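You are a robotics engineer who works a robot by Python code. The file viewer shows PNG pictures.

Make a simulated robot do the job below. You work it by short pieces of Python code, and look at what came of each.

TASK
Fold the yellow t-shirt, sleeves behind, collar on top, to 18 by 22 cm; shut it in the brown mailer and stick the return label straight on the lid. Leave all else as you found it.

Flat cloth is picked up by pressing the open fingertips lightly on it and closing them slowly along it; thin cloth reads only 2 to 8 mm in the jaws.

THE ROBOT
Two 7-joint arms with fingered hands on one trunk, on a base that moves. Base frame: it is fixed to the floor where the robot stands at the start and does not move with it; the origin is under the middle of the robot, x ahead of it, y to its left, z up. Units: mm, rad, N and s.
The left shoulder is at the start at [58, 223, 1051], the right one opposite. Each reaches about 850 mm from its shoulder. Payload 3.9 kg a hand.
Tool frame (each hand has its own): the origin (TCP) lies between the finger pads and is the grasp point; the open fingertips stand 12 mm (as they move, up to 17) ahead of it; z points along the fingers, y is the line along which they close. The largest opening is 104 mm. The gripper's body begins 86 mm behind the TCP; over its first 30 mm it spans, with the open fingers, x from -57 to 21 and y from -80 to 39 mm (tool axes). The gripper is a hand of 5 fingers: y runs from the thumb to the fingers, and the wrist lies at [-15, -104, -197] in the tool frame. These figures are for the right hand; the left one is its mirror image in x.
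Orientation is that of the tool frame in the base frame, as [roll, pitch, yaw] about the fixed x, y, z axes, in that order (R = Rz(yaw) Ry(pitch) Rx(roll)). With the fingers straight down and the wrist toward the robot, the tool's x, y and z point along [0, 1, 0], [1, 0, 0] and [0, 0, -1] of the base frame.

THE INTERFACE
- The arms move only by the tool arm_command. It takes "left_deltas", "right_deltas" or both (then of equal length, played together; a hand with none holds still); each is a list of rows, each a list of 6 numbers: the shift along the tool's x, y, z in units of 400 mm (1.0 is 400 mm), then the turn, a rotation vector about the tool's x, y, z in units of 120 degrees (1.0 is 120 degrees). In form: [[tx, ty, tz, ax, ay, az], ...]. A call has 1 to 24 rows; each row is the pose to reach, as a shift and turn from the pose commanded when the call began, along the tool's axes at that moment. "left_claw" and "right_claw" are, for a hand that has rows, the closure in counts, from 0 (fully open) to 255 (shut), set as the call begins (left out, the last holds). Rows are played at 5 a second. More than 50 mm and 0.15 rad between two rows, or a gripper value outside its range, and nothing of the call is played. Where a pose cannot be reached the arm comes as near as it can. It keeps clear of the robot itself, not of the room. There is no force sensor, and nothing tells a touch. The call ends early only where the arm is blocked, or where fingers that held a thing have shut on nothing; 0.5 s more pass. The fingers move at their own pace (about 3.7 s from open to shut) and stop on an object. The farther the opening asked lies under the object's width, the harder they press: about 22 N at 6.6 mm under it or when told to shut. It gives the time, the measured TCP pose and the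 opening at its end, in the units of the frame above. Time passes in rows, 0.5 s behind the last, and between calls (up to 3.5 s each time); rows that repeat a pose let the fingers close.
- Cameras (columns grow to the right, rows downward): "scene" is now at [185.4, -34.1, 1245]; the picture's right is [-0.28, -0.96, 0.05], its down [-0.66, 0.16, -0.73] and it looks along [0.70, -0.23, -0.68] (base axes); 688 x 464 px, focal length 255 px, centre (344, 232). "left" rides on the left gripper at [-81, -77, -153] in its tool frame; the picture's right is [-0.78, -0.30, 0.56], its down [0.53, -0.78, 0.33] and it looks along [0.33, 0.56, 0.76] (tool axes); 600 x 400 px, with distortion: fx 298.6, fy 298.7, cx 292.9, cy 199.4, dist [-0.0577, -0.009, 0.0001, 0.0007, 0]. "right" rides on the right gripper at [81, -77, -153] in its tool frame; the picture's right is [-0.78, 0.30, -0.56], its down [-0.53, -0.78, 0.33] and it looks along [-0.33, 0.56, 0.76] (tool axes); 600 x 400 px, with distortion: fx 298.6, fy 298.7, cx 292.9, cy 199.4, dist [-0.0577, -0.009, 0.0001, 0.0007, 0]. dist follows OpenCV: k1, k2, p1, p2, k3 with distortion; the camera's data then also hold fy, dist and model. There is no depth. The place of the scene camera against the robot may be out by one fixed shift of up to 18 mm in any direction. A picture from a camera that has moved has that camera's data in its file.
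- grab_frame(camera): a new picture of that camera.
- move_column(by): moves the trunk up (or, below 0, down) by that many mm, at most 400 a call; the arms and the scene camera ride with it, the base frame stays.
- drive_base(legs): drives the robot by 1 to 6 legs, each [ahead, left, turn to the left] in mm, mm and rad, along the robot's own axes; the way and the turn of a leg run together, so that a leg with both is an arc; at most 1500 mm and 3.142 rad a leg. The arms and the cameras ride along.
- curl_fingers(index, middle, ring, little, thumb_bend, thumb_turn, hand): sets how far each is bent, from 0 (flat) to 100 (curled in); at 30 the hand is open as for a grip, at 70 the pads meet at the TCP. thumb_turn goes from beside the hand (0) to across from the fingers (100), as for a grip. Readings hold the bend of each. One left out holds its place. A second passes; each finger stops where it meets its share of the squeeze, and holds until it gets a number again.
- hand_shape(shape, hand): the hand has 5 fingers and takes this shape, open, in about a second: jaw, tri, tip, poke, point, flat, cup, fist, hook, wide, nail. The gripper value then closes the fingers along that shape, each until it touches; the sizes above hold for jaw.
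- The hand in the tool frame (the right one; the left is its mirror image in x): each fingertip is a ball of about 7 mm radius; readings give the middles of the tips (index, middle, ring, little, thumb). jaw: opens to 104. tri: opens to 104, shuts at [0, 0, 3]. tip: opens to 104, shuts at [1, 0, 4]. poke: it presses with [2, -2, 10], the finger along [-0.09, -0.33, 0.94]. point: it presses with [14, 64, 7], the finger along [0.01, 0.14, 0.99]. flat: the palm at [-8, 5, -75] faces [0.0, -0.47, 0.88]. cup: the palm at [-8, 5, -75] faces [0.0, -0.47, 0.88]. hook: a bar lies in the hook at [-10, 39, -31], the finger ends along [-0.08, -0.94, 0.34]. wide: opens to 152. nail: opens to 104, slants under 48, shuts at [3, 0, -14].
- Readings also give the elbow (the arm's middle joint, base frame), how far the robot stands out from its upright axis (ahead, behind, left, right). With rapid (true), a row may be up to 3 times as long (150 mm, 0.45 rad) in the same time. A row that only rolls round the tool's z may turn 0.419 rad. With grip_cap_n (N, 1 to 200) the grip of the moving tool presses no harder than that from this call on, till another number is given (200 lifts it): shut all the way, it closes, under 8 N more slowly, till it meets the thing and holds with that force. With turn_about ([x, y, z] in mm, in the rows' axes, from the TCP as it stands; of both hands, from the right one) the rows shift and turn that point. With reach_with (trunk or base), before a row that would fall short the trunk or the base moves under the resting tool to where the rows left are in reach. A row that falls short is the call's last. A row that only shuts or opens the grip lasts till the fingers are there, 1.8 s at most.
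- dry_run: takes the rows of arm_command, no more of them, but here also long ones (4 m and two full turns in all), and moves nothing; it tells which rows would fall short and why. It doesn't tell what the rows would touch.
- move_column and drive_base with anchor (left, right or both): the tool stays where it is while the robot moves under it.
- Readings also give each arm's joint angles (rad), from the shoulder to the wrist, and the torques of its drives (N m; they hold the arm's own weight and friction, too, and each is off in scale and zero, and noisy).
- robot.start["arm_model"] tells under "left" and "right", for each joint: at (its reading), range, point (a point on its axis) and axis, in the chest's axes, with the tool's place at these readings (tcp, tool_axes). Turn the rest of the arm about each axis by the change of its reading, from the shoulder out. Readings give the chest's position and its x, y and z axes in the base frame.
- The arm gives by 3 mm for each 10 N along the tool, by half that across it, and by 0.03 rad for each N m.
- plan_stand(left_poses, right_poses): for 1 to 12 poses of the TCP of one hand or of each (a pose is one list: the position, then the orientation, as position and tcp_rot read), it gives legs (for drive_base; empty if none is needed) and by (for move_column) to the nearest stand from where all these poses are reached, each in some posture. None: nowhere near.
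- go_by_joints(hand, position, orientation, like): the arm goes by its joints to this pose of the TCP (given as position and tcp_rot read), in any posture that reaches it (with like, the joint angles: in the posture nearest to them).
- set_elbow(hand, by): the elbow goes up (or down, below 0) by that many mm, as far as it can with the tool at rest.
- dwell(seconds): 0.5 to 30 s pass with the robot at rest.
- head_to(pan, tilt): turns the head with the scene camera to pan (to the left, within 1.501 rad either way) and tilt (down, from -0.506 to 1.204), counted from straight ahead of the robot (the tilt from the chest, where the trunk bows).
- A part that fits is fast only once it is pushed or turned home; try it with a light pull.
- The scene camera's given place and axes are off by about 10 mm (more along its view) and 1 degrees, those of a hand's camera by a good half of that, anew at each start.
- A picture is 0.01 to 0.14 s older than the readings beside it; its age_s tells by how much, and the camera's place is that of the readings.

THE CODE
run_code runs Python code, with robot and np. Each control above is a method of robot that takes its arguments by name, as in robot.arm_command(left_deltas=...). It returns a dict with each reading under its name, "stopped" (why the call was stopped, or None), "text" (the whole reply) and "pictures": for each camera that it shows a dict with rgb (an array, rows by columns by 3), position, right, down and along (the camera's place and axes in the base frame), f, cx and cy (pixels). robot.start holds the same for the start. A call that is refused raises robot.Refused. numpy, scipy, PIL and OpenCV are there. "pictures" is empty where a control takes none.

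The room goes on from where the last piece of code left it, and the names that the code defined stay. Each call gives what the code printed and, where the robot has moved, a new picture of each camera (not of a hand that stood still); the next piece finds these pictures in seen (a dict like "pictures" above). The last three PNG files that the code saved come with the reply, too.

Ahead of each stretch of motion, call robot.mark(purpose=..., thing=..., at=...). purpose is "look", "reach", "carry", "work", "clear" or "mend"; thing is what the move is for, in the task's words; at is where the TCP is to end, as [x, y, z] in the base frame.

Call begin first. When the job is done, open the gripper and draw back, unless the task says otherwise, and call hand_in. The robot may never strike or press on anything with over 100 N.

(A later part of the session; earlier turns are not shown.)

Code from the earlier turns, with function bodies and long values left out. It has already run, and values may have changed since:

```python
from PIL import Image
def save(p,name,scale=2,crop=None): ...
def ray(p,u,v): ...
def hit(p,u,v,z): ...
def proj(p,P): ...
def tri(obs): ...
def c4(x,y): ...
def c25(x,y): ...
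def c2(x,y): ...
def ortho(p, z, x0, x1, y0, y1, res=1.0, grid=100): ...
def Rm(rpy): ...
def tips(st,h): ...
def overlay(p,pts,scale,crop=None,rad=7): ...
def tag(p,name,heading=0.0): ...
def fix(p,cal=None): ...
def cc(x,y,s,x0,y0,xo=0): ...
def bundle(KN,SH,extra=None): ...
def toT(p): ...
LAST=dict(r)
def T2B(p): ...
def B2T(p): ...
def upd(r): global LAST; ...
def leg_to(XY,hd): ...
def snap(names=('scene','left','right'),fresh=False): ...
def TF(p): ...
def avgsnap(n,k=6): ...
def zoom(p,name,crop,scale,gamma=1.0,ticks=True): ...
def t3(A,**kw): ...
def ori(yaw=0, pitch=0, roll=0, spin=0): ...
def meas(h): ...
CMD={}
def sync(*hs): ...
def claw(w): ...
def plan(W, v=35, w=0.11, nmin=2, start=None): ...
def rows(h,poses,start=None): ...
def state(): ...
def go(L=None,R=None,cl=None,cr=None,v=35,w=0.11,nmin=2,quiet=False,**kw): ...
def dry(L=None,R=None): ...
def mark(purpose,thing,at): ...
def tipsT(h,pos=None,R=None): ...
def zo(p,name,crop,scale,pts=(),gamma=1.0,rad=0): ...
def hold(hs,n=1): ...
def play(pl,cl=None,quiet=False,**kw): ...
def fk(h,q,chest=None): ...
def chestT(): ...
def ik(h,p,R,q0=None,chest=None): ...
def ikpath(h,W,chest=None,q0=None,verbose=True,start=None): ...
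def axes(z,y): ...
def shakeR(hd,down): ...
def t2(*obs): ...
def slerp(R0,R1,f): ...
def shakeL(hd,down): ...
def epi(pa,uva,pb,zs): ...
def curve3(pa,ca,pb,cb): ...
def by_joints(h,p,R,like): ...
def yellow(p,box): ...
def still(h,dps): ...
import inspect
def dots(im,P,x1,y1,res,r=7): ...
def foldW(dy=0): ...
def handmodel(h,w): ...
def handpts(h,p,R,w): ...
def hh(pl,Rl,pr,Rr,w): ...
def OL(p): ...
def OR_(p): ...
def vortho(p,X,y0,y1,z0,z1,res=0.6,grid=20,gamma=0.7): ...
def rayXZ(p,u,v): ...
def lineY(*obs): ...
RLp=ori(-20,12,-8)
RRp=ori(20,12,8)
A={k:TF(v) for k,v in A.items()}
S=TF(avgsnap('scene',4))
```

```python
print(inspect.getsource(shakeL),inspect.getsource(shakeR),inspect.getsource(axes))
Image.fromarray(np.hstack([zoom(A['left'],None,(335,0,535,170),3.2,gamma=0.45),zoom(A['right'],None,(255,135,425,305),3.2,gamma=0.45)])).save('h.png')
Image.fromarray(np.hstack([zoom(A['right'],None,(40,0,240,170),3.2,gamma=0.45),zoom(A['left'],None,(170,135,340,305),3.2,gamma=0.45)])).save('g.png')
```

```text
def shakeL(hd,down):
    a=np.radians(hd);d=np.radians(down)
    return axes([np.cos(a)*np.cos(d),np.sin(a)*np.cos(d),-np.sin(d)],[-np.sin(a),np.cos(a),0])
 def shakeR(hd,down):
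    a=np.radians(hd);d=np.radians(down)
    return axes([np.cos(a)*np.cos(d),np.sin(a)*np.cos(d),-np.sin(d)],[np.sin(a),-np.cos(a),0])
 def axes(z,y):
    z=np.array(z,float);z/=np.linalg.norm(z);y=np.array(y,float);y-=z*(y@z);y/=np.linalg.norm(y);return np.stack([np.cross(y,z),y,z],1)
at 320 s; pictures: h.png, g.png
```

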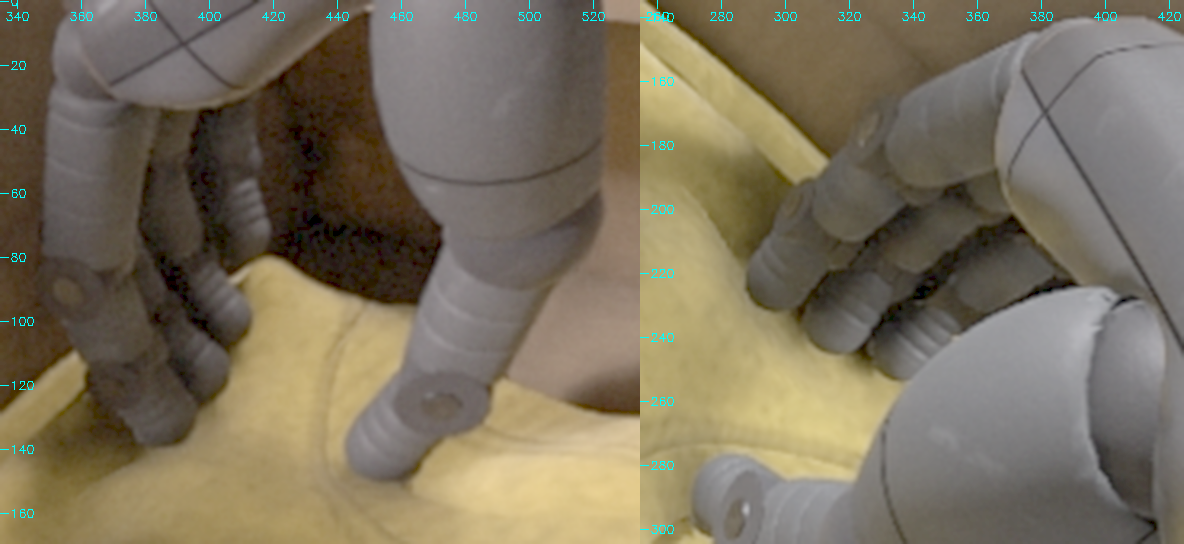

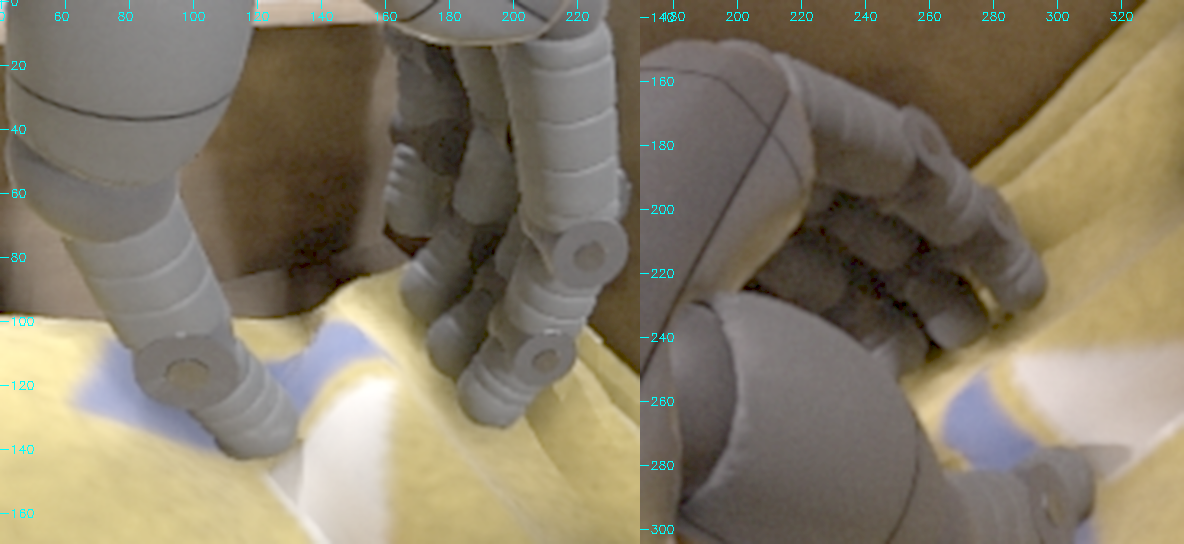

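```python
def tool(h,X):
    p,R=meas(h);return (R.T@(X-p)).round()
for nm,h,l,r_ in [('R pip','right',(356,90),(326,176)),('R dip','right',(369,120),(302,199)),('R ip','right',(473,126),(285,297)),('L pip','left',(260,177),(224,79)),('L dip','left',(283,201),(210,112)),('L ip','left',(297,297),(98,115))]:
    X,e=t3(A,left=l,right=r_);print(nm,tool(h,X),e)
print(np.array(LAST['right_fingertips']).round(),{k:v for k,v in LAST.items() if 'bend' in k or 'finger' in k and 'tips' not in k})
print(LAST['text'])
```

```text
R pip [ 15.  39. -32.] [0.3, 0.3]
R dip [13. 33. -8.] [0.1, 0.1]
R ip [  7. -32. -15.] [0.5, 0.5]
L pip [-16.  38. -34.] [0.1, 0.1]
L dip [-14.  32.  -8.] [0.3, 0.3]
L ip [ -3. -33. -12.] [0.9, 0.9]
[[  6.  23.   4.]
 [-11.  22.   4.]
 [-27.  23.   1.]
 [-42.  25. -13.]
 [  0. -23.   3.]] {'left_bend': [58.0, 58.0, 59.0, 58.0, 57.0, 100.0], 'right_bend': [58.0, 59.0, 58.0, 59.0, 59.0, 100.0]}
time: 320.1
left_position: [632.4, -63.4, 828.5]
left_tcp_rot: [2.93, 0.14, 1.544]
left_grip_width: 31.8
left_shape: jaw
left_bend: [58.0, 58.0, 59.0, 58.0, 57.0, 100.0]
left_fingertips: [[-6.0, 21.6, 4.2], [10.9, 22.2, 3.7], [28.1, 23.3, -0.2], [43.4, 24.6, -12.0], [0.1, -23.3, 3.0]]
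left_joint angles: [1.145, 0.414, -1.283, 1.237, 0.799, -0.686, 0.632]
left_joint torques: [22.14, 0.34, 5.78, 2.29, -0.06, 0.8, -0.11]
left_elbow: [206.0, 86.0, 1025.0]
right_position: [676.3, -182.0, 827.6]
right_tcp_rot: [2.932, -0.135, 2.301]
right_grip_width: 30.7
right_shape: jaw
right_bend: [58.0, 59.0, 58.0, 59.0, 59.0, 100.0]
right_fingertips: [[6.1, 22.7, 4.0], [-11.2, 21.5, 3.6], [-27.3, 22.7, 0.7], [-41.7, 25.1, -12.6], [0.2, -22.8, 2.9]]
right_joint angles: [1.126, 0.463, -1.248, 1.251, 0.841, -0.681, 0.555]
right_joint torques: [17.87, 1.58, 5.35, 3.5, -0.11, 0.55, -0.09]
right_elbow: [435.0, -564.0, 1023.0]
left joints allow a turn about the tool's z of: [0.175, -1.745]
right joints allow a turn about the tool's z of: [1.92, -0.175]
trunk travel left (down, up): [-277.0, 115.0]
robot x, y, heading: [39.8, -331.0, 0.349]
stands out: [710.0, 380.0, 410.0, 430.0]
chest position: [26.9, -338.3, 1162.2]
chest axes: [[0.938, 0.3429, -0.0509], [-0.3434, 0.9392, 0.0001], [0.0479, 0.0173, 0.9987]]
head pan, tilt: [0.0, 0.75]
at 320 s; pictures: none, as the robot has not moved
```

```python
YC={'left':-222.,'right':-487.};SG={'left':1,'right':-1};XL=638.
def ab(h,a,b,z): return np.array([XL+a,YC[h]+SG[h]*b,z])
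SH={'left':shakeL(-25,-12),'right':shakeR(25,-12)}
tips35=np.array([[6,25,4],[-11,24.5,4],[-27,25,1],[-42,27,-13],[0,-25,3.]])
for h in ('left','right'):
    t=tips35*([-1,1,1] if h=='left' else 1);print(h,(t@SH[h].T).round())
W={}
for h,O in (('left',OL),('right',OR_)):
    p=CMD[h][0]
    W[h]=[(p+(-8,0,50),None),(ab(h,-110,-25,960),slerp(CMD[h][1],SH[h],0.35)),(ab(h,-105,25,1020),slerp(CMD[h][1],SH[h],0.8)),(ab(h,-60,48,1035),SH[h])]
    ikpath(h,W[h]+[(ab(h,-6,46,1035),None),(ab(h,-1.5,-27,1035),None),(ab(h,-50,-35,1035),None)])
pl=plan(W,35,0.13)
print([hh(a[0],a[1],b[0],b[1],35)[0] for a,b in zip(pl['left'],pl['right'])],hh(ab('left',-50,-35,1035),SH['left'],ab('right',-50,-35,1035),SH['right'],35))
print([round((handpts('left',a[0],a[1],35)[0][:,0]+handpts('left',a[0],a[1],35)[1]).max()) for a in pl['left']])
r=dry(L=W['left']+[(ab('left',-1.5,-27,1035),None)],R=W['right']+[(ab('right',-1.5,-27,1035),None)])
```

```text
left [[ 13.  22.   7.]
 [ 16.  20. -10.]
 [ 17.  20. -26.]
 [  8.  26. -44.]
 [ -8. -24.   1.]]
right [[ 13. -22.   7.]
 [ 16. -20. -10.]
 [ 17. -20. -26.]
 [  8. -26. -44.]
 [ -8.  24.   1.]]
left [ 565. -278.  877.] err 0.0 q [ 1.2   0.45 -1.26  1.34  0.82 -0.8   0.65] margin 0.85 j2 elb [ 228.   21. 1043.] wr [ 483. -210. 1009.]
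left [ 528. -247.  960.] err 0.0 q [ 0.76  0.58 -0.77  1.8   0.3  -0.73  1.29] margin 0.71 j4 elb [141.  66. 956.] wr [ 400. -156. 1024.]
left [ 533. -197. 1020.] err 0.0 q [ 0.33  0.1  -0.25  1.86 -0.43 -0.52  1.88] margin 0.50 j2 elb [ 57. -77. 852.] wr [ 370. -156.  997.]
left [ 578. -174. 1035.] err 0.1 q [ 0.42 -0.12 -0.14  1.63 -1.02 -0.45  2.54] margin 0.28 j2 elb [  84. -145.  865.] wr [ 415. -177.  989.]
left [ 632. -176. 1035.] err 0.1 q [ 0.58 -0.16 -0.07  1.39 -1.18 -0.37  2.68] margin 0.24 j2 elb [ 128. -157.  892.] wr [ 469. -178.  989.]
left [ 636. -249. 1035.] err 0.2 q [ 0.65 -0.17 -0.29  1.27 -1.36 -0.56  2.94] margin 0.06 j7 elb [ 143. -165.  905.] wr [ 473. -251.  989.]
left [ 588. -257. 1035.] err 0.1 q [ 0.51 -0.15 -0.36  1.48 -1.27 -0.64  2.82] margin 0.18 j7 elb [ 108. -159.  880.] wr [ 425. -259.  989.]
right [ 565. -405.  877.] err 0.0 q [ 1.18  0.5  -1.22  1.35  0.87 -0.78  0.58] margin 0.90 j2 elb [ 216. -691. 1042.] wr [ 482. -474. 1009.]
right [ 528. -462.  960.] err 0.0 q [ 0.72  0.71 -0.71  1.8   0.46 -0.64  1.19] margin 0.72 j4 elb [ 117. -752.  969.] wr [ 400. -553. 1024.]
right [ 533. -512. 1020.] err 0.0 q [ 0.31  0.15 -0.11  1.87 -0.14 -0.46  1.65] margin 0.55 j2 elb [  49. -595.  853.] wr [ 370. -553.  996.]
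right [ 578. -535. 1035.] err 0.0 q [ 0.42 -0.08 -0.01  1.66 -0.74 -0.36  2.29] margin 0.32 j2 elb [  82. -522.  864.] wr [ 415. -532.  988.]
right [ 632. -533. 1035.] err 0.0 q [ 0.58 -0.12  0.05  1.42 -0.89 -0.27  2.4 ] margin 0.28 j2 elb [ 126. -511.  890.] wr [ 469. -530.  988.]
right [ 636. -460. 1035.] err 0.1 q [ 0.6  -0.17 -0.11  1.34 -1.26 -0.4   2.77] margin 0.23 j2 elb [ 132. -491.  897.] wr [ 473. -457.  989.]
right [ 588. -452. 1035.] err 0.1 q [ 0.47 -0.14 -0.2   1.56 -1.14 -0.49  2.66] margin 0.27 j2 elb [  95. -501.  873.] wr [ 425. -449.  989.]
[34, 34, 52, 81, 114, 148, 178, 194, 204, 213, 223, 233, 243, 255, 264, 273, 251, 243] (77, np.int64(50), np.int64(50))
[632, 627, 616, 602, 588, 574, 565, 561, 559, 559, 558, 558, 558, 559, 563, 576, 595, 601]
every row is in reach
left fingertips at the last pose, as now bent (base frame): [[686.0, 8.0, 1043.0], [690.0, 8.0, 1026.0], [689.0, 9.0, 1009.0], [681.0, 12.0, 992.0], [683.0, -37.0, 1037.0]]
right fingertips at the last pose, as now bent (base frame): [[773.0, -225.0, 1042.0], [775.0, -222.0, 1026.0], [775.0, -223.0, 1009.0], [770.0, -232.0, 992.0], [741.0, -193.0, 1036.0]]
at 320 s; pictures: scene
```

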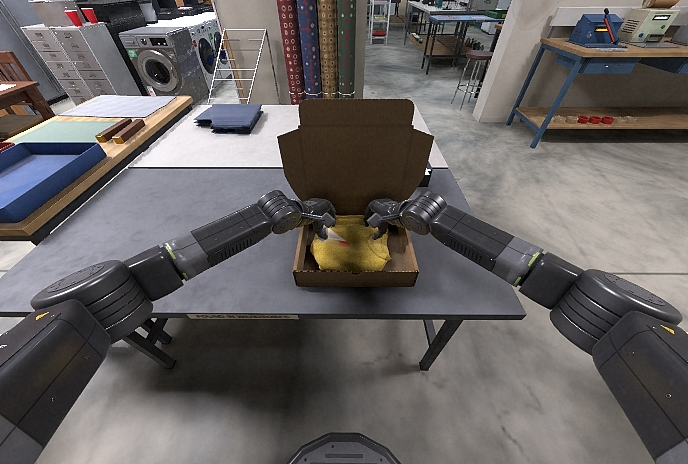

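```python
def fingerprof(h,p,R,w):
    # capsules (index..little, thumb) in the table frame
    k=(w-31)/2;out=[]
    for x,zt,dy in [(6,4,0),(-11,4,0),(-27,1,0.5),(-42,-13,2)]:
        pts=[(x,22.5+k+dy,zt,7),(x+1,32.5+k*.85,zt-12,8),(x+1,38.5+k*.55,zt*.6-35,9),(x+1,25,-76,11)]
        out.append(pts)
    out.append([(0,-23-k,3,7),(0,-32-k*.85,-14,9.5),(0,-45-k*.4,-55,14),(0,-55,-90,22)])
    S_=[]
    for i,pts in enumerate(out):
        for a,b in zip(pts[:-1],pts[1:]):
            for t in np.linspace(0,1,6): S_.append(np.append(np.array(a)*(1-t)+np.array(b)*t,i))
    M=np.array(S_)
    if h=='left': M[:,0]*=-1
    return np.array(p)+M[:,:3]@R.T,M[:,3],M[:,4]
def flapsim(h,a,b,R,w,z=1035):
    P_,r_,id_=fingerprof(h,ab(h,a,b,z),R,w);Q=np.stack([P_[:,0]-XL,(P_[:,1]-YC[h])*SG[h]],1)
    def dist(e):
        t=np.clip(Q@e/(e@e),0,1);return np.linalg.norm(Q-np.outer(t,e),axis=1)-r_-1.5
    lid=dist(np.array([0,-200.]));ths=[th for th in range(0,150,2) if dist(53*np.array([-np.sin(np.radians(th)),np.cos(np.radians(th))])).min()>0]
    runs=[];
    for t in ths:
        if runs and t==runs[-1][1]+2: runs[-1][1]=t
        else: runs.append([t,t])
    return runs,'lid clr fingers %.1f thumb %.1f'%(lid[id_<4].min(),lid[id_==4].min())
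for hd,dn in [(-30,5),(-28,0)]:
    SH={'left':shakeL(hd,dn),'right':shakeR(-hd,dn)}
    print(hd,dn,(tips35*[-1,1,1]@SH['left'].T).round().tolist())
    for a,b in [(-6,46),(-2,30),(0,20),(1,10),(1,0),(1,-10),(1,-16),(-4,-10),(-20,-6),(-40,-6),(-50,-15),(-54,-30),(-52,-38)]:
        print(a,b,flapsim('left',a,b,SH['left'],35))
    for h in ('left','right'):
        p=CMD[h][0]
        W[h]=[(p+(-8,0,50),None),(ab(h,-110,-25,960),slerp(CMD[h][1],SH[h],0.35)),(ab(h,-105,25,1020),slerp(CMD[h][1],SH[h],0.8)),(ab(h,-60,48,1035),SH[h])]
        q=ikpath(h,W[h],verbose=False)
        ikpath(h,[(ab(h,-6,46,1035),None),(ab(h,1,-16,1035),None),(ab(h,-52,-38,1035),None)],q0=q,start=W[h][-1])
```

```text
-30 5 [[16.0, 19.0, 6.0], [15.0, 20.0, -11.0], [11.0, 22.0, -27.0], [-1.0, 32.0, -41.0], [-10.0, -23.0, -0.0]]
-6 46 ([[0, 16], [74, 148]], 'lid clr fingers 57.3 thumb 19.3')
-2 30 ([[6, 20], [100, 148]], 'lid clr fingers 42.5 thumb 5.2')
0 20 ([[14, 52]], 'lid clr fingers 33.7 thumb 1.4')
1 10 ([[20, 80]], 'lid clr fingers 25.2 thumb 0.4')
1 0 ([[36, 92]], 'lid clr fingers 16.8 thumb 0.4')
1 -10 ([[50, 102]], 'lid clr fingers 8.9 thumb 0.4')
1 -16 ([[58, 110]], 'lid clr fingers 5.4 thumb 0.4')
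-4 -10 ([[50, 104]], 'lid clr fingers 5.8 thumb 5.4')
-20 -6 ([[58, 108], [146, 148]], 'lid clr fingers 5.0 thumb 21.4')
-40 -6 ([[0, 32], [80, 112], [128, 148]], 'lid clr fingers 18.6 thumb 41.4')
-50 -15 ([[0, 50], [98, 148]], 'lid clr fingers 25.6 thumb 51.4')
-54 -30 ([[0, 64], [120, 148]], 'lid clr fingers 29.3 thumb 55.4')
-52 -38 ([[0, 70], [132, 148]], 'lid clr fingers 27.3 thumb 53.4')
left [ 632. -176. 1035.] err 0.0 q [ 0.66  0.07 -0.28  1.53 -0.45 -0.73  2.12] margin 0.47 j2 elb [150. -85. 903.] wr [ 463. -161. 1033.]
left [ 639. -238. 1035.] err 0.0 q [ 0.72 -0.   -0.4   1.44 -0.61 -0.78  2.28] margin 0.40 j2 elb [ 164. -112.  915.] wr [ 470. -223. 1033.]
left [ 586. -260. 1035.] err 0.0 q [ 0.61  0.01 -0.49  1.65 -0.65 -0.92  2.28] margin 0.41 j2 elb [ 137. -109.  893.] wr [ 417. -245. 1033.]
right [ 632. -533. 1035.] err 0.0 q [ 0.64  0.13 -0.17  1.55 -0.29 -0.67  1.97] margin 0.53 j2 elb [ 142. -589.  901.] wr [ 463. -548. 1033.]
right [ 639. -471. 1035.] err 0.0 q [ 0.68  0.05 -0.28  1.49 -0.47 -0.72  2.12] margin 0.45 j2 elb [ 154. -560.  908.] wr [ 470. -486. 1033.]
right [ 586. -449. 1035.] err 0.0 q [ 0.56  0.06 -0.35  1.71 -0.52 -0.84  2.15] margin 0.46 j2 elb [ 123. -563.  885.] wr [ 417. -464. 1033.]
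-28 0 [[15.0, 20.0, 6.0], [15.0, 20.0, -11.0], [13.0, 22.0, -27.0], [1.0, 30.0, -42.0], [-9.0, -23.0, 0.0]]
-6 46 ([[0, 14], [76, 148]], 'lid clr fingers 57.9 thumb 18.6')
-2 30 ([[8, 18], [102, 148]], 'lid clr fingers 42.9 thumb 4.4')
0 20 ([[12, 50]], 'lid clr fingers 34.0 thumb 0.6')
1 10 ([[20, 82]], 'lid clr fingers 25.3 thumb -0.4')
1 0 ([[38, 94]], 'lid clr fingers 16.9 thumb -0.4')
1 -10 ([[52, 104]], 'lid clr fingers 9.4 thumb -0.4')
1 -16 ([[58, 112]], 'lid clr fingers 5.1 thumb -0.4')
-4 -10 ([[52, 106]], 'lid clr fingers 6.0 thumb 4.6')
-20 -6 ([[56, 108], [148, 148]], 'lid clr fingers 6.1 thumb 20.6')
-40 -6 ([[0, 34], [80, 112], [130, 148]], 'lid clr fingers 20.0 thumb 40.6')
-50 -15 ([[0, 52], [98, 148]], 'lid clr fingers 26.8 thumb 50.6')
-54 -30 ([[0, 66], [118, 148]], 'lid clr fingers 30.5 thumb 54.6')
-52 -38 ([[0, 72], [130, 148]], 'lid clr fingers 28.5 thumb 52.6')
left [ 632. -176. 1035.] err 0.0 q [ 0.63  0.01 -0.24  1.5  -0.62 -0.64  2.24] margin 0.42 j2 elb [ 142. -104.  896.] wr [ 463. -167. 1020.]
left [ 639. -238. 1035.] err 0.0 q [ 0.68 -0.06 -0.36  1.4  -0.79 -0.7   2.42] margin 0.34 j2 elb [ 156. -129.  909.] wr [ 470. -229. 1020.]
left [ 586. -260. 1035.] err 0.0 q [ 0.57 -0.04 -0.46  1.61 -0.81 -0.84  2.41] margin 0.36 j2 elb [ 127. -125.  887.] wr [ 417. -251. 1020.]
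right [ 632. -533. 1035.] err 0.0 q [ 0.61  0.07 -0.13  1.52 -0.43 -0.57  2.07] margin 0.47 j2 elb [ 135. -570.  894.] wr [ 463. -542. 1020.]
right [ 639. -471. 1035.] err 0.0 q [ 0.65 -0.01 -0.24  1.46 -0.64 -0.62  2.26] margin 0.39 j2 elb [ 146. -543.  901.] wr [ 470. -480. 1020.]
right [ 586. -449. 1035.] err 0.0 q [ 0.53  0.01 -0.33  1.68 -0.67 -0.75  2.27] margin 0.41 j2 elb [ 113. -546.  879.] wr [ 417. -458. 1020.]
at 320 s; pictures: none, as the robot has not moved
```

```python
SH={'left':shakeL(-30,5),'right':shakeR(30,5)}
for h in ('left','right'):
    p=CMD[h][0]
    W[h]=[(p+(-8,0,50),None),(ab(h,-105,-25,960),slerp(CMD[h][1],SH[h],0.35)),(ab(h,-95,25,1020),slerp(CMD[h][1],SH[h],0.8)),(ab(h,-45,50,1035),SH[h])]
mark('reach','brown mailer',ab('left',-6,46,1035))
go(L=W['left'],R=W['right'],cl=claw(36),cr=claw(36),v=[22,35,35,35],w=0.13)
A=snap(['scene','left','right'],fresh=True);A={k:TF(v) for k,v in A.items()}
S=A['scene']
```

```text
left [ 590.5 -172.3 1036.1] err [-2.5 -0.3  1.1] rot err 0.001 w 36.6 q [ 0.6   0.23 -0.42  1.72 -0.43 -0.88  2.26] elb [130. -37. 897.]
right [ 591.4 -536.4 1035.1] err [-1.6  0.6  0.1] rot err 0.003 w 35.5 q [ 0.56  0.29 -0.3   1.73 -0.29 -0.79  2.15] elb [ 116. -639.  895.]
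t 324.2 chest [ -93. -327. 1162.] [-277.0, 115.0]
at 324 s; pictures: scene, right, left
```

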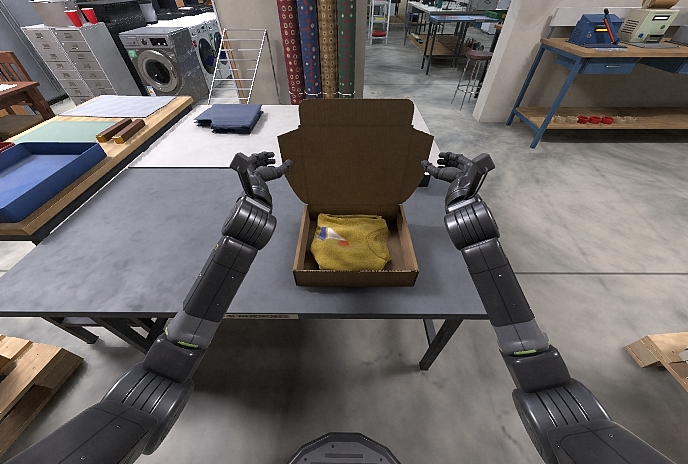

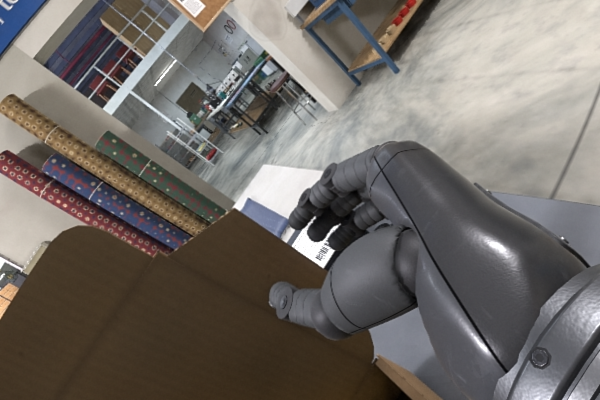

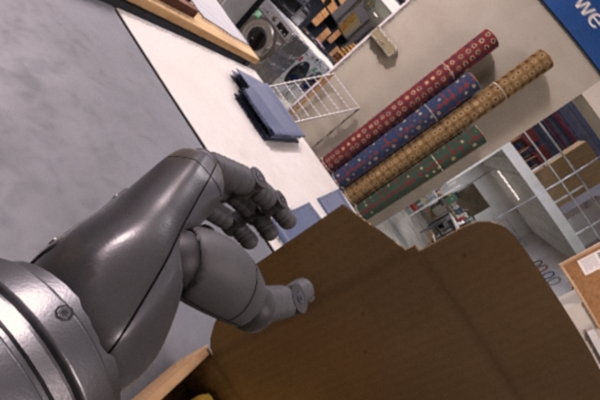

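```python
A['scene']=S=TF(avgsnap('scene',3))
Image.fromarray(np.hstack([zoom(A['left'],None,(320,185,440,275),5,gamma=0.7),zoom(A['right'],None,(135,190,255,280),5,gamma=0.7)])).save('h.png')
zoom(S,'s.png',(265,110,445,300),5,gamma=0.7)
print('L flap',t3(A,left=(342,205),scene=(277.8,136)));print('L crease',t3(A,left=(413,246),scene=(298.5,125.5)))
print('R flap',t3(A,right=(234,208.5),scene=(433.8,136)));print('R crease',t3(A,right=(159,251.5),scene=(413,125.5)))
```

```text
L flap (array([ 648.4, -167.1, 1068.8]), [0.2, 0.2])
L crease (array([ 643.7, -221.4, 1096.3]), [0.2, 0.2])
R flap (array([ 633.5, -538.3, 1074.7]), [1.5, 1.5])
R crease (array([ 637.3, -485.9, 1098.2]), [1.0, 1.0])
at 324 s; pictures: h.png, s.png
```

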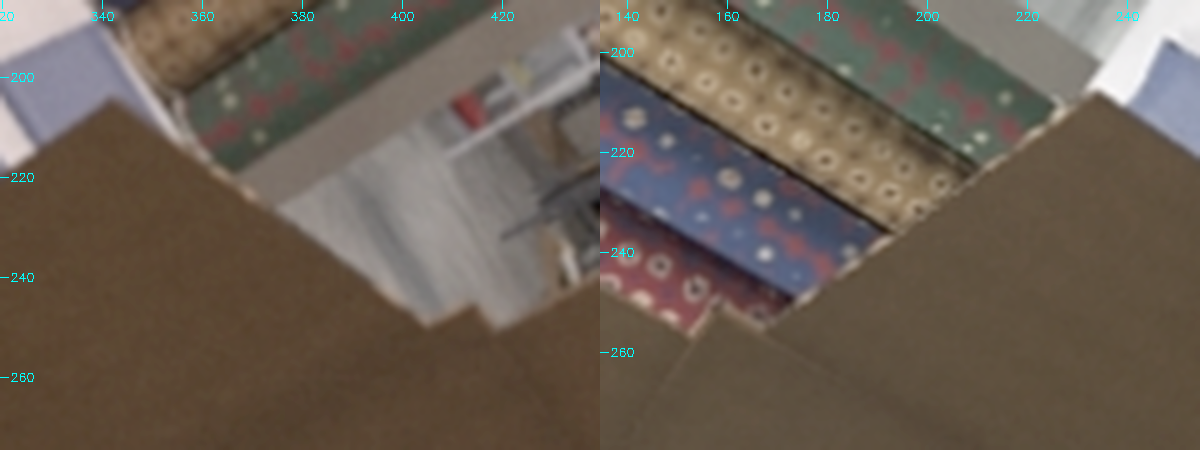

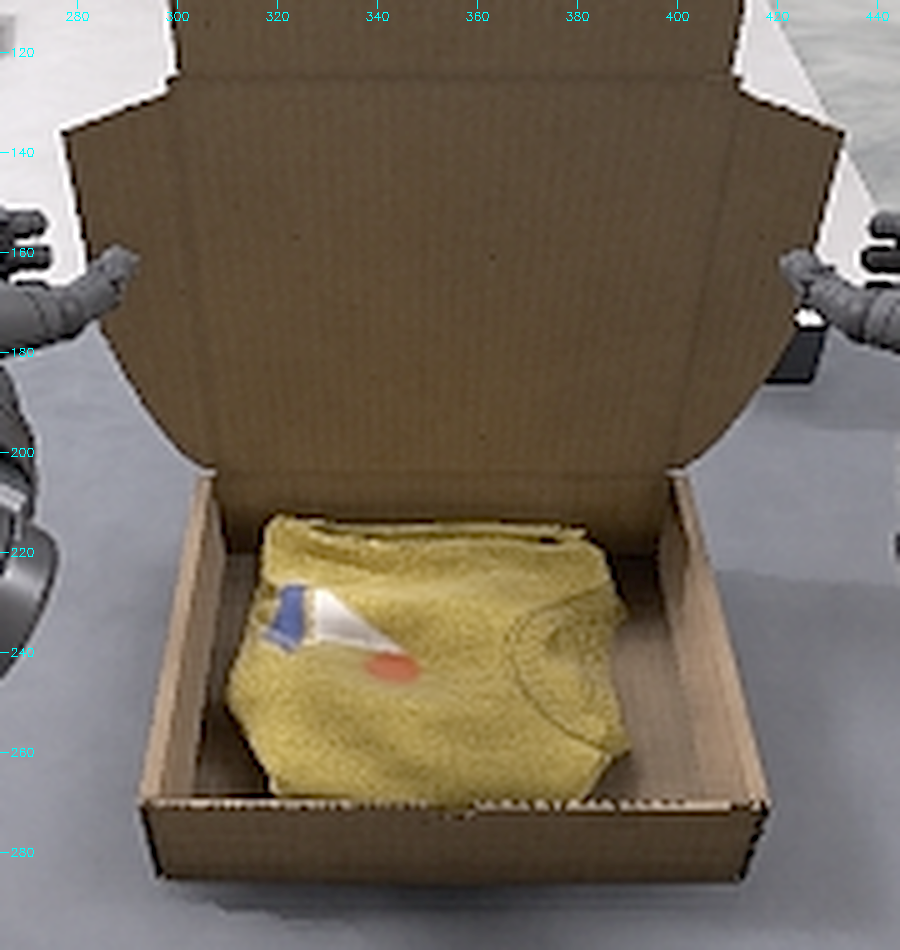

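```python
mark('work','brown mailer',ab('left',3,-12,1035))
pts=[(-12,48),(-3,38),(1,24),(3,10),(3,-12)]
go(L=[(ab('left',a,b,1035),None) for a,b in pts],R=[(ab('right',a,b,1035),None) for a,b in pts],v=[16,10,8,8,8])
A=snap(['scene','left','right'],fresh=True);A={k:TF(v) for k,v in A.items()}
S=A['scene']
zoom(S,'s.png',(265,90,445,300),4.5,gamma=0.7)
```

```text
left [ 639.3 -230.  1037. ] err [-1.7  4.   2. ] rot err 0.010 w 36.6 q [ 0.76  0.1  -0.52  1.46 -0.56 -0.85  2.38] elb [173. -80. 924.]
right [ 639.9 -478.8 1036.2] err [-1.1 -3.8  1.2] rot err 0.010 w 35.9 q [ 0.74  0.21 -0.47  1.5  -0.44 -0.79  2.32] elb [ 163. -609.  922.]
t 326.8 chest [ -92. -327. 1161.] [-277.0, 115.0]
at 327 s; pictures: scene, right, left, s.png
```

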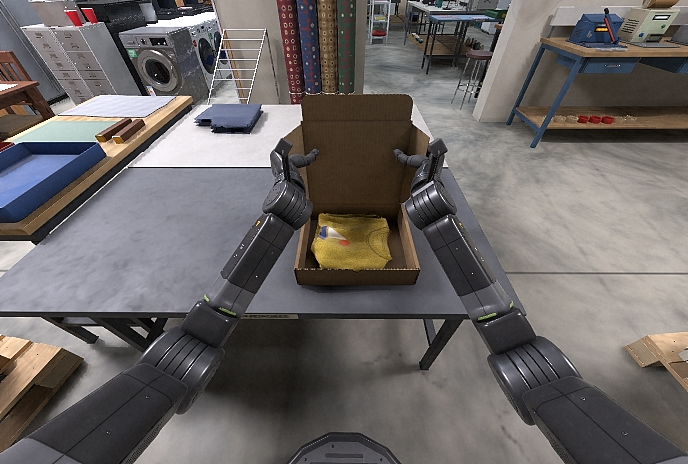

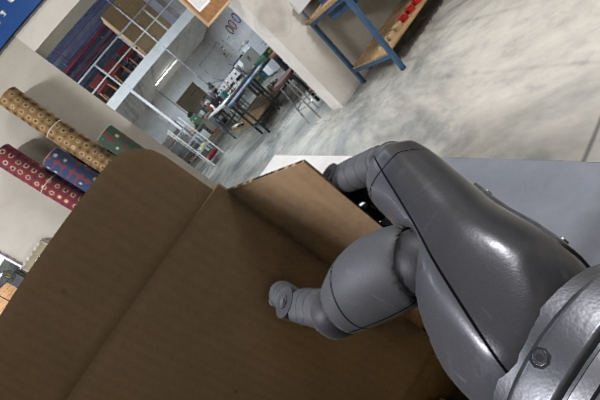

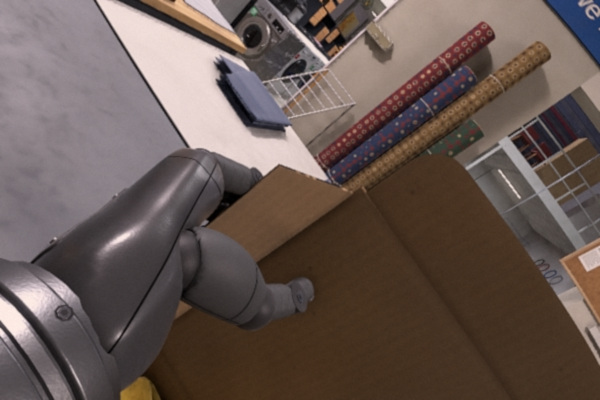

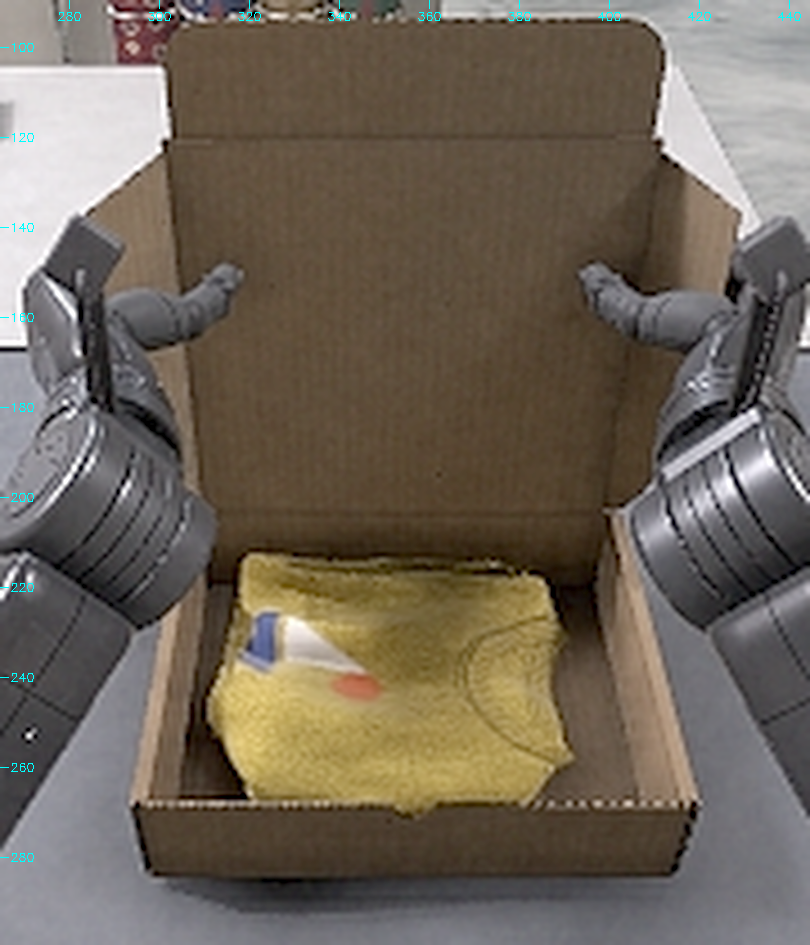

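```python
A['scene']=S=TF(avgsnap('scene',3))
Image.fromarray(np.hstack([zoom(A['left'],None,(255,140,385,230),4.6,gamma=0.7),zoom(A['right'],None,(200,140,330,230),4.6,gamma=0.7)])).save('h.png')
print('L crease',t3(A,left=(364,186),scene=(301,121)));print('R crease',t3(A,right=(218,184),scene=(411.5,121)))
print('R flap',t3(A,right=(304,160),scene=(429,137)))
for z in (1066,1070,1074,1078): print(z,hit(A['left'],279,164,z).round(),hit(A['right'],304,160,z).round())
for z in (1092,1096,1100): print(z,hit(A['left'],364,186,z).round(),hit(A['right'],218,184,z).round(),hit(S,301,121,z).round(),hit(S,411.5,121,z).round())
print([hit(S,u,v,z).round() for u,v,z in [(294,268,862),(419.5,268,862),(298.5,284,800),(414.5,284,800),(400,203.5,862)]])
```

```text
L crease (array([ 663. , -224.7, 1098.9]), [1.2, 1.2])
R crease (array([ 664.8, -487.5, 1097.1]), [0.8, 0.8])
R flap (array([ 638.1, -528.7, 1070. ]), [1.4, 1.4])
1066 [ 647. -179. 1066.] [ 646. -530. 1066.]
1070 [ 637. -182. 1070.] [ 636. -527. 1070.]
1074 [ 627. -185. 1074.] [ 625. -524. 1074.]
1078 [ 617. -187. 1078.] [ 615. -521. 1078.]
1092 [ 702. -223. 1092.] [ 689. -487. 1092.] [ 678. -223. 1092.] [ 679. -492. 1092.]
1096 [ 682. -223. 1096.] [ 667. -487. 1096.] [ 668. -225. 1096.] [ 669. -489. 1096.]
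1100 [ 661. -224. 1100.] [ 646. -487. 1100.] [ 658. -226. 1100.] [ 659. -487. 1100.]
[array([ 408., -213.,  862.]), array([ 410., -505.,  862.]), array([ 405., -216.,  800.]), array([ 407., -504.,  800.]), array([ 648., -494.,  862.])]
at 327 s; pictures: h.png
```

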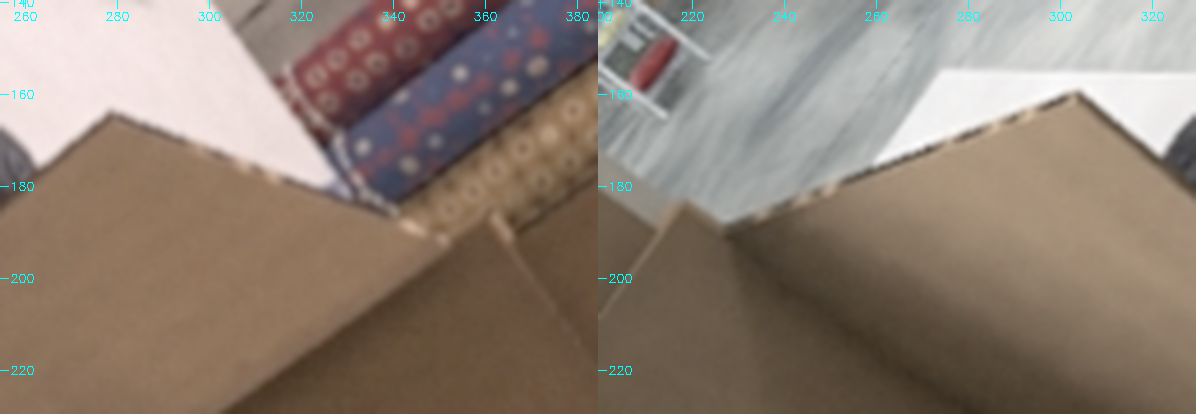

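```python
tq0={h:np.array(LAST[h+'_joint torques']) for h in ('left','right')}
YC={'left':-224.5,'right':-490.}
pts=[(0,8),(-14,20)]
go(L=[(ab('left',a,b,1035),None) for a,b in pts],R=[(ab('right',a,b,1035),None) for a,b in pts],v=10)
A=snap(['scene','left','right'],fresh=True);A={k:TF(v) for k,v in A.items()}
S=A['scene']
print({h:(tq0[h]-np.array(LAST[h+'_joint torques'])).round(2) for h in tq0})
zoom(S,'s.png',(265,90,445,300),4.5,gamma=0.7)
Image.fromarray(np.hstack([zoom(A['left'],None,(255,140,415,260),3.8,gamma=0.7),zoom(A['right'],None,(170,140,330,260),3.8,gamma=0.7)])).save('h.png')
```

```text
left [ 621.9 -204.8 1036.1] err [-2.1 -0.3  1.1] rot err 0.001 w 35.1 q [ 0.72  0.2  -0.53  1.57 -0.5  -0.88  2.38] elb [160. -51. 918.]
right [ 622.8 -509.7 1035.2] err [-1.2  0.3  0.2] rot err 0.002 w 36.3 q [ 0.68  0.29 -0.43  1.59 -0.37 -0.79  2.29] elb [ 146. -635.  916.]
t 329.1 chest [ -92. -327. 1162.] [-277.0, 115.0]
{'left': array([ 0.5 , -5.89, -2.85,  0.84,  0.51,  0.99,  0.12]), 'right': array([ 0.85, -4.91, -3.71,  0.9 ,  0.68,  0.68,  0.02])}
at 329 s; pictures: scene, right, left, s.png, h.png
```

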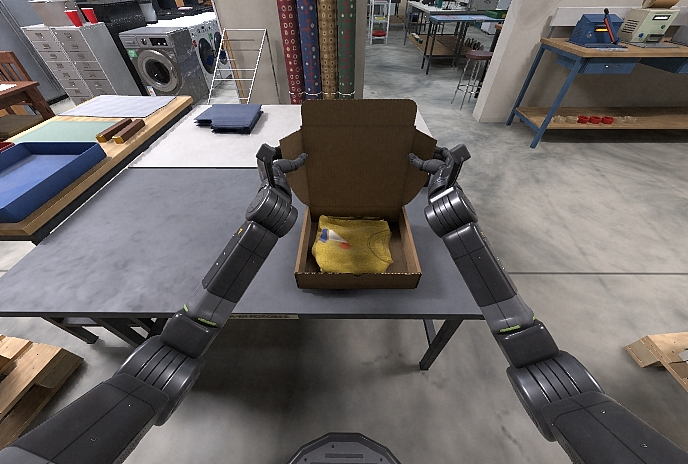

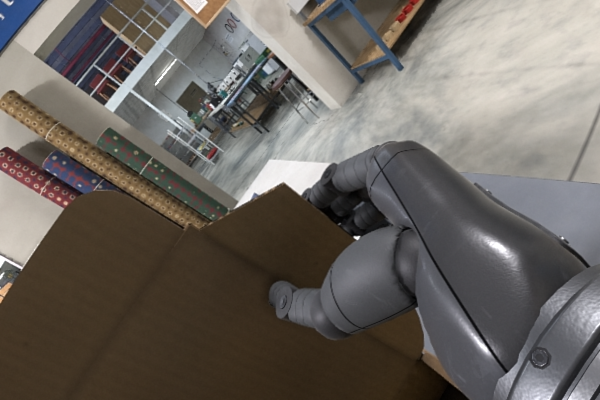

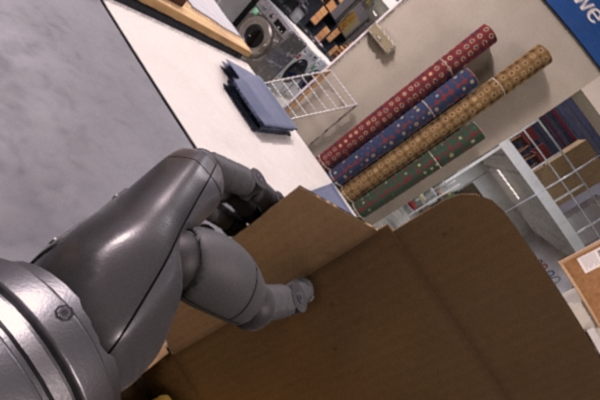

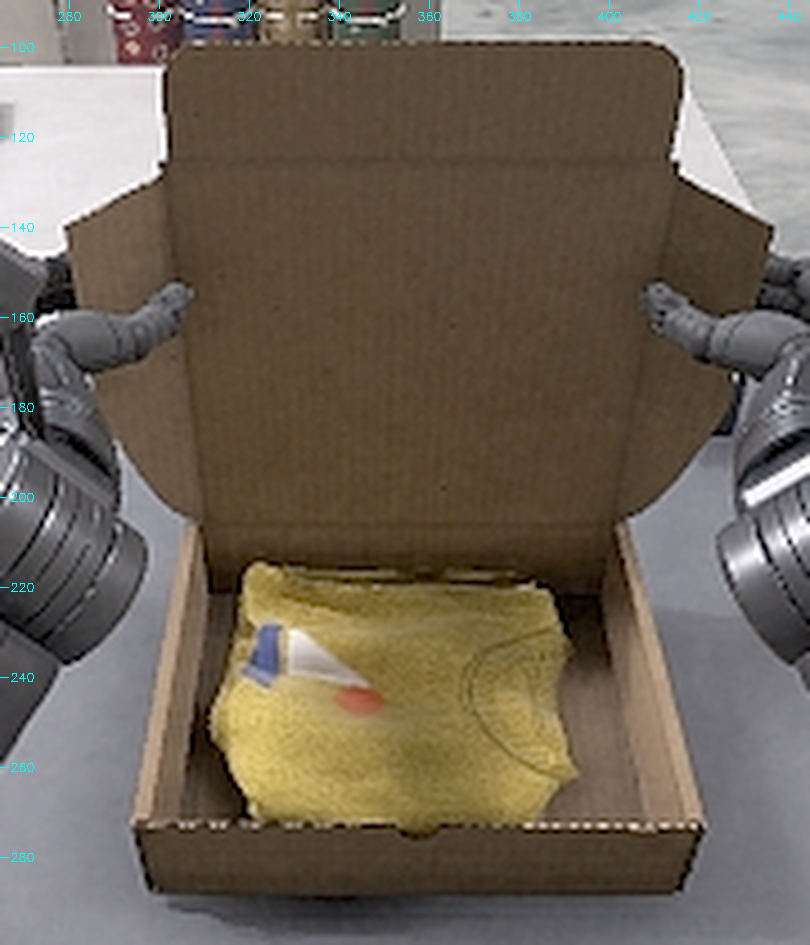

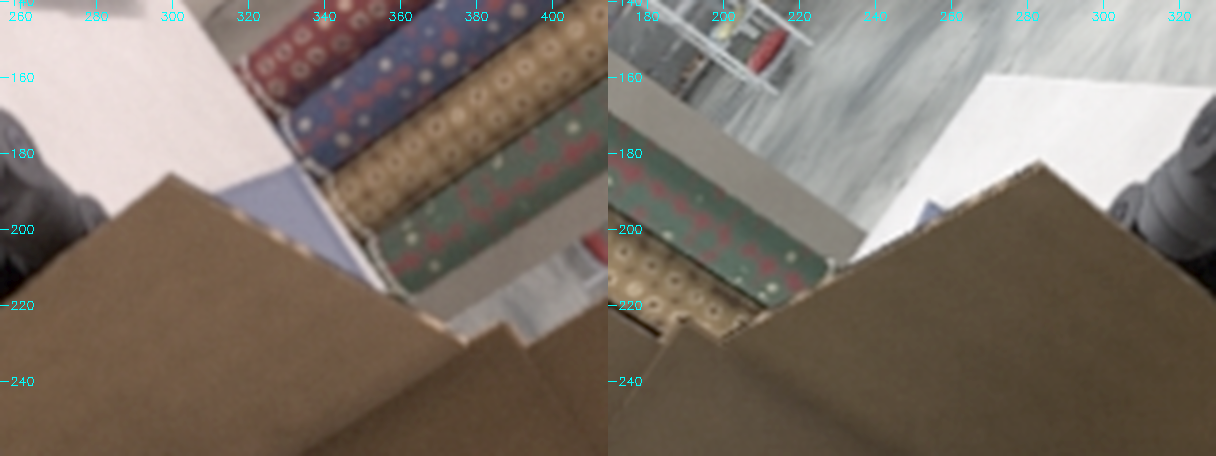

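```python
A['scene']=S=TF(avgsnap('scene',3))
print('L crease',t3(A,left=(387,224.5),scene=(300,125.5)));print('R crease',t3(A,right=(189,222.5),scene=(415.5,125.5)))
print('L flap',t3(A,left=(299.5,185.5),scene=(279,140)));print('R flap',t3(A,right=(283,182),scene=(436.5,140)))
print('flap',hit(S,279,140,1074).round(),hit(S,436.5,140,1074).round(),hit(A['left'],299.5,185.5,1074).round(),hit(A['right'],283,182,1074).round())
print('crease',hit(S,300,125.5,1099).round(),hit(S,415.5,125.5,1099).round())
print([hit(S,u,v,z).round() for u,v,z in [(294.5,273,862),(421,273,862),(298,287.5,800),(416,287.5,800),(402,206,862)]])
print(tipsT('left').round(),tipsT('right').round())
```

```text
L crease (array([ 640.2, -225.9, 1097.6]), [0.2, 0.2])
R crease (array([ 635.4, -490.9, 1099.3]), [1.0, 1.0])
L flap (array([ 629.5, -173.5, 1067.9]), [0.2, 0.2])
R flap (array([ 615. , -540.2, 1074.2]), [1.2, 1.2])
flap [ 616. -177. 1074.] [ 618. -542. 1074.] [ 614. -176. 1074.] [ 612. -539. 1074.]
crease [ 637. -226. 1099.] [ 638. -492. 1099.]
[array([ 394., -216.,  862.]), array([ 396., -505.,  862.]), array([ 396., -216.,  800.]), array([ 398., -506.,  800.]), array([ 637., -499.,  862.])]
[[ 638. -186. 1042.]
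 [ 637. -184. 1024.]
 [ 633. -180. 1008.]
 [ 621. -174.  996.]
 [ 611. -229. 1036.]] [[ 639. -528. 1041.]
 [ 638. -530. 1023.]
 [ 634. -533. 1008.]
 [ 623. -543.  993.]
 [ 612. -487. 1035.]]
at 329 s; pictures: none, as the robot has not moved
```

```python
YC={'left':-226.,'right':-492.};XL=638.5
def arcp(h,th,r=37,z=1035): 
    t=np.radians(th);return ab(h,-r*np.sin(t)-2,r*np.cos(t),z)
pl=plan({h:[(arcp(h,24),None)] for h in ('left','right')},v=3)
for h in pl: pl[h]+=[pl[h][-1]]*2
play(pl,{'left':255,'right':255})
go(L=[(arcp('left',t),None) for t in (40,58,76)],R=[(arcp('right',t),None) for t in (40,58,76)],v=7)
A=snap(['scene','left','right'],fresh=True);A={k:TF(v) for k,v in A.items()}
S=A['scene']
zoom(S,'s.png',(265,90,445,300),4.5,gamma=0.7)
print(tipsT('left').round(),tipsT('right').round())
```

```text
left [ 619.3 -203.8 1036.9] err [ -2.1 -11.7   1.9] rot err 0.024 w 2.6 q [ 0.71  0.21 -0.52  1.58 -0.47 -0.86  2.37] elb [158. -45. 917.]
right [ 620.6 -513.6 1035.5] err [-0.8 12.2  0.5] rot err 0.024 w 2.6 q [ 0.68  0.32 -0.44  1.6  -0.33 -0.77  2.29] elb [ 144. -646.  917.]
t 332.7 chest [ -92. -327. 1162.] [-277.0, 115.0]
left [ 598.6 -211.3 1038. ] err [-2.   5.7  3. ] rot err 0.011 w 1.5 q [ 0.67  0.2  -0.54  1.66 -0.52 -0.94  2.37] elb [149. -50. 908.]
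right [ 599.1 -506.4 1036. ] err [-1.5 -5.5  1. ] rot err 0.009 w 2.6 q [ 0.63  0.3  -0.43  1.7  -0.39 -0.84  2.29] elb [ 132. -638.  906.]
t 334.3 chest [ -93. -327. 1162.] [-277.0, 115.0]
[[ 603. -208. 1040.]
 [ 604. -208. 1023.]
 [ 600. -206. 1011.]
 [ 592. -191.  997.]
 [ 596. -220. 1037.]] [[ 604. -509. 1041.]
 [ 603. -510. 1024.]
 [ 600. -511. 1008.]
 [ 594. -531.  994.]
 [ 597. -498. 1035.]]
at 334 s; pictures: scene, right, left, s.png
```

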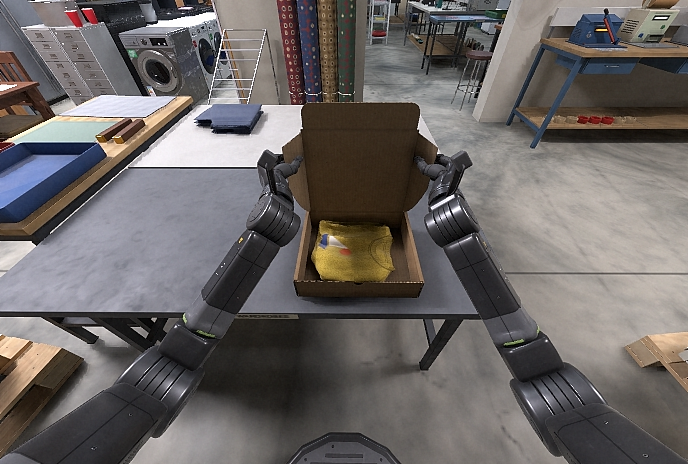

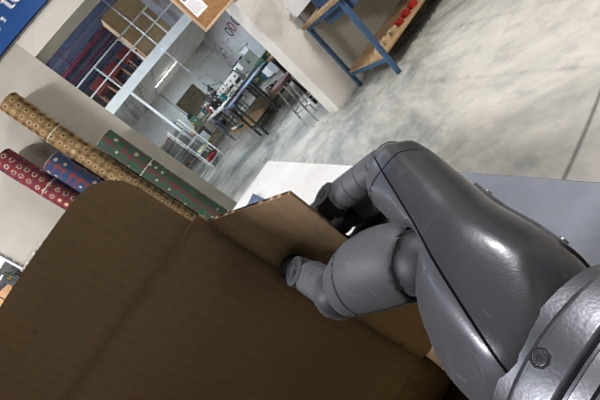

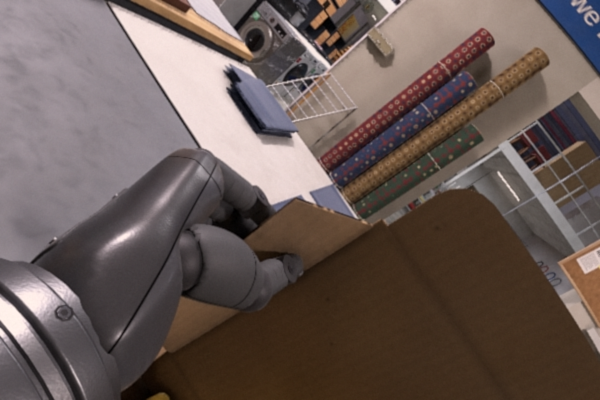

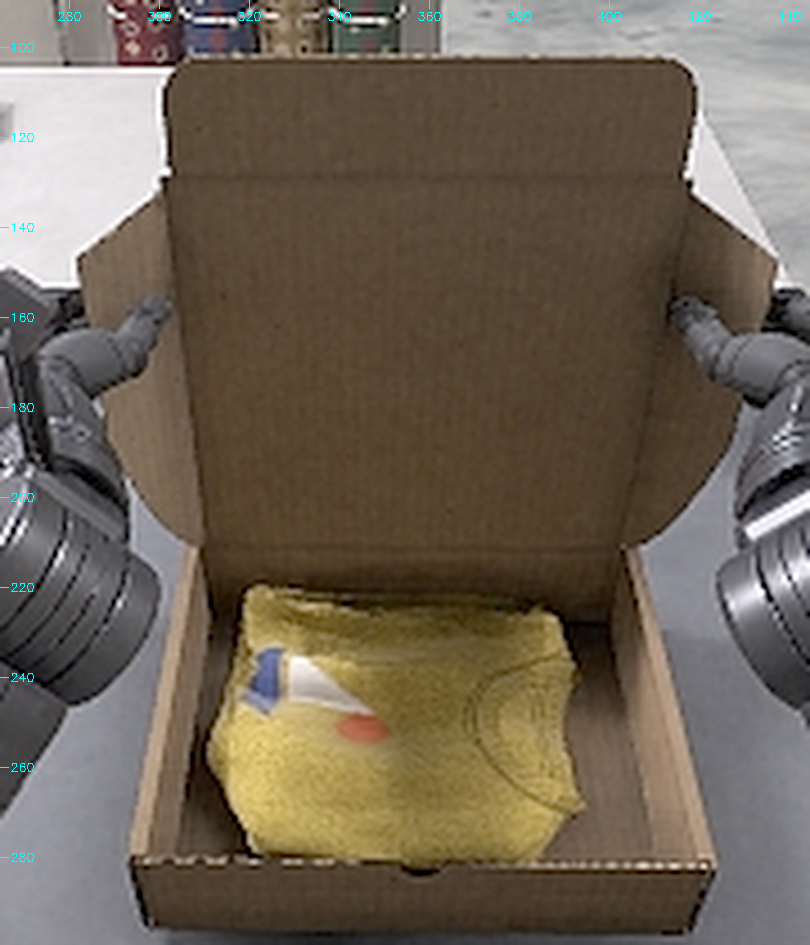

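```python
A['scene']=S=TF(avgsnap('scene',3))
Image.fromarray(np.hstack([zoom(A['left'],None,(245,170,405,290),3.8,gamma=0.7),zoom(A['right'],None,(180,170,340,290),3.8,gamma=0.7)])).save('h.png')
print('flap',hit(S,281.5,147,1074).round(),hit(S,437,148,1074).round(),hit(A['left'],296,198,1074).round(),hit(A['right'],290,191.5,1074).round())
print('crease',hit(S,300,129,1099).round(),hit(S,418.5,129,1099).round())
print([hit(S,u,v,z).round() for u,v,z in [(293.5,281,862),(423.5,282,862),(297.5,295.5,800),(418.5,297,800),(403,211,862)]])
print({h:(np.array(LAST[h+'_joint torques'])).round(2) for h in tq0},tq0)
```

```text
flap [ 582. -189. 1074.] [ 579. -533. 1074.] [ 580. -189. 1074.] [ 574. -532. 1074.]
crease [ 618. -229. 1099.] [ 619. -495. 1099.]
[array([ 372., -217.,  862.]), array([ 371., -506.,  862.]), array([ 373., -218.,  800.]), array([ 371., -507.,  800.]), array([ 614., -498.,  862.])]
{'left': array([17.4 , -5.76, -1.  ,  5.88,  0.52,  1.9 , -0.08]), 'right': array([14.81, -2.85, -2.05,  9.71,  0.67,  1.67, -0.08])} {'left': array([20.19, -5.77,  0.06,  6.37,  0.11,  1.72, -0.05]), 'right': array([16.33, -2.85, -1.08,  8.97,  0.22,  1.39, -0.09])}
at 334 s; pictures: h.png
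```

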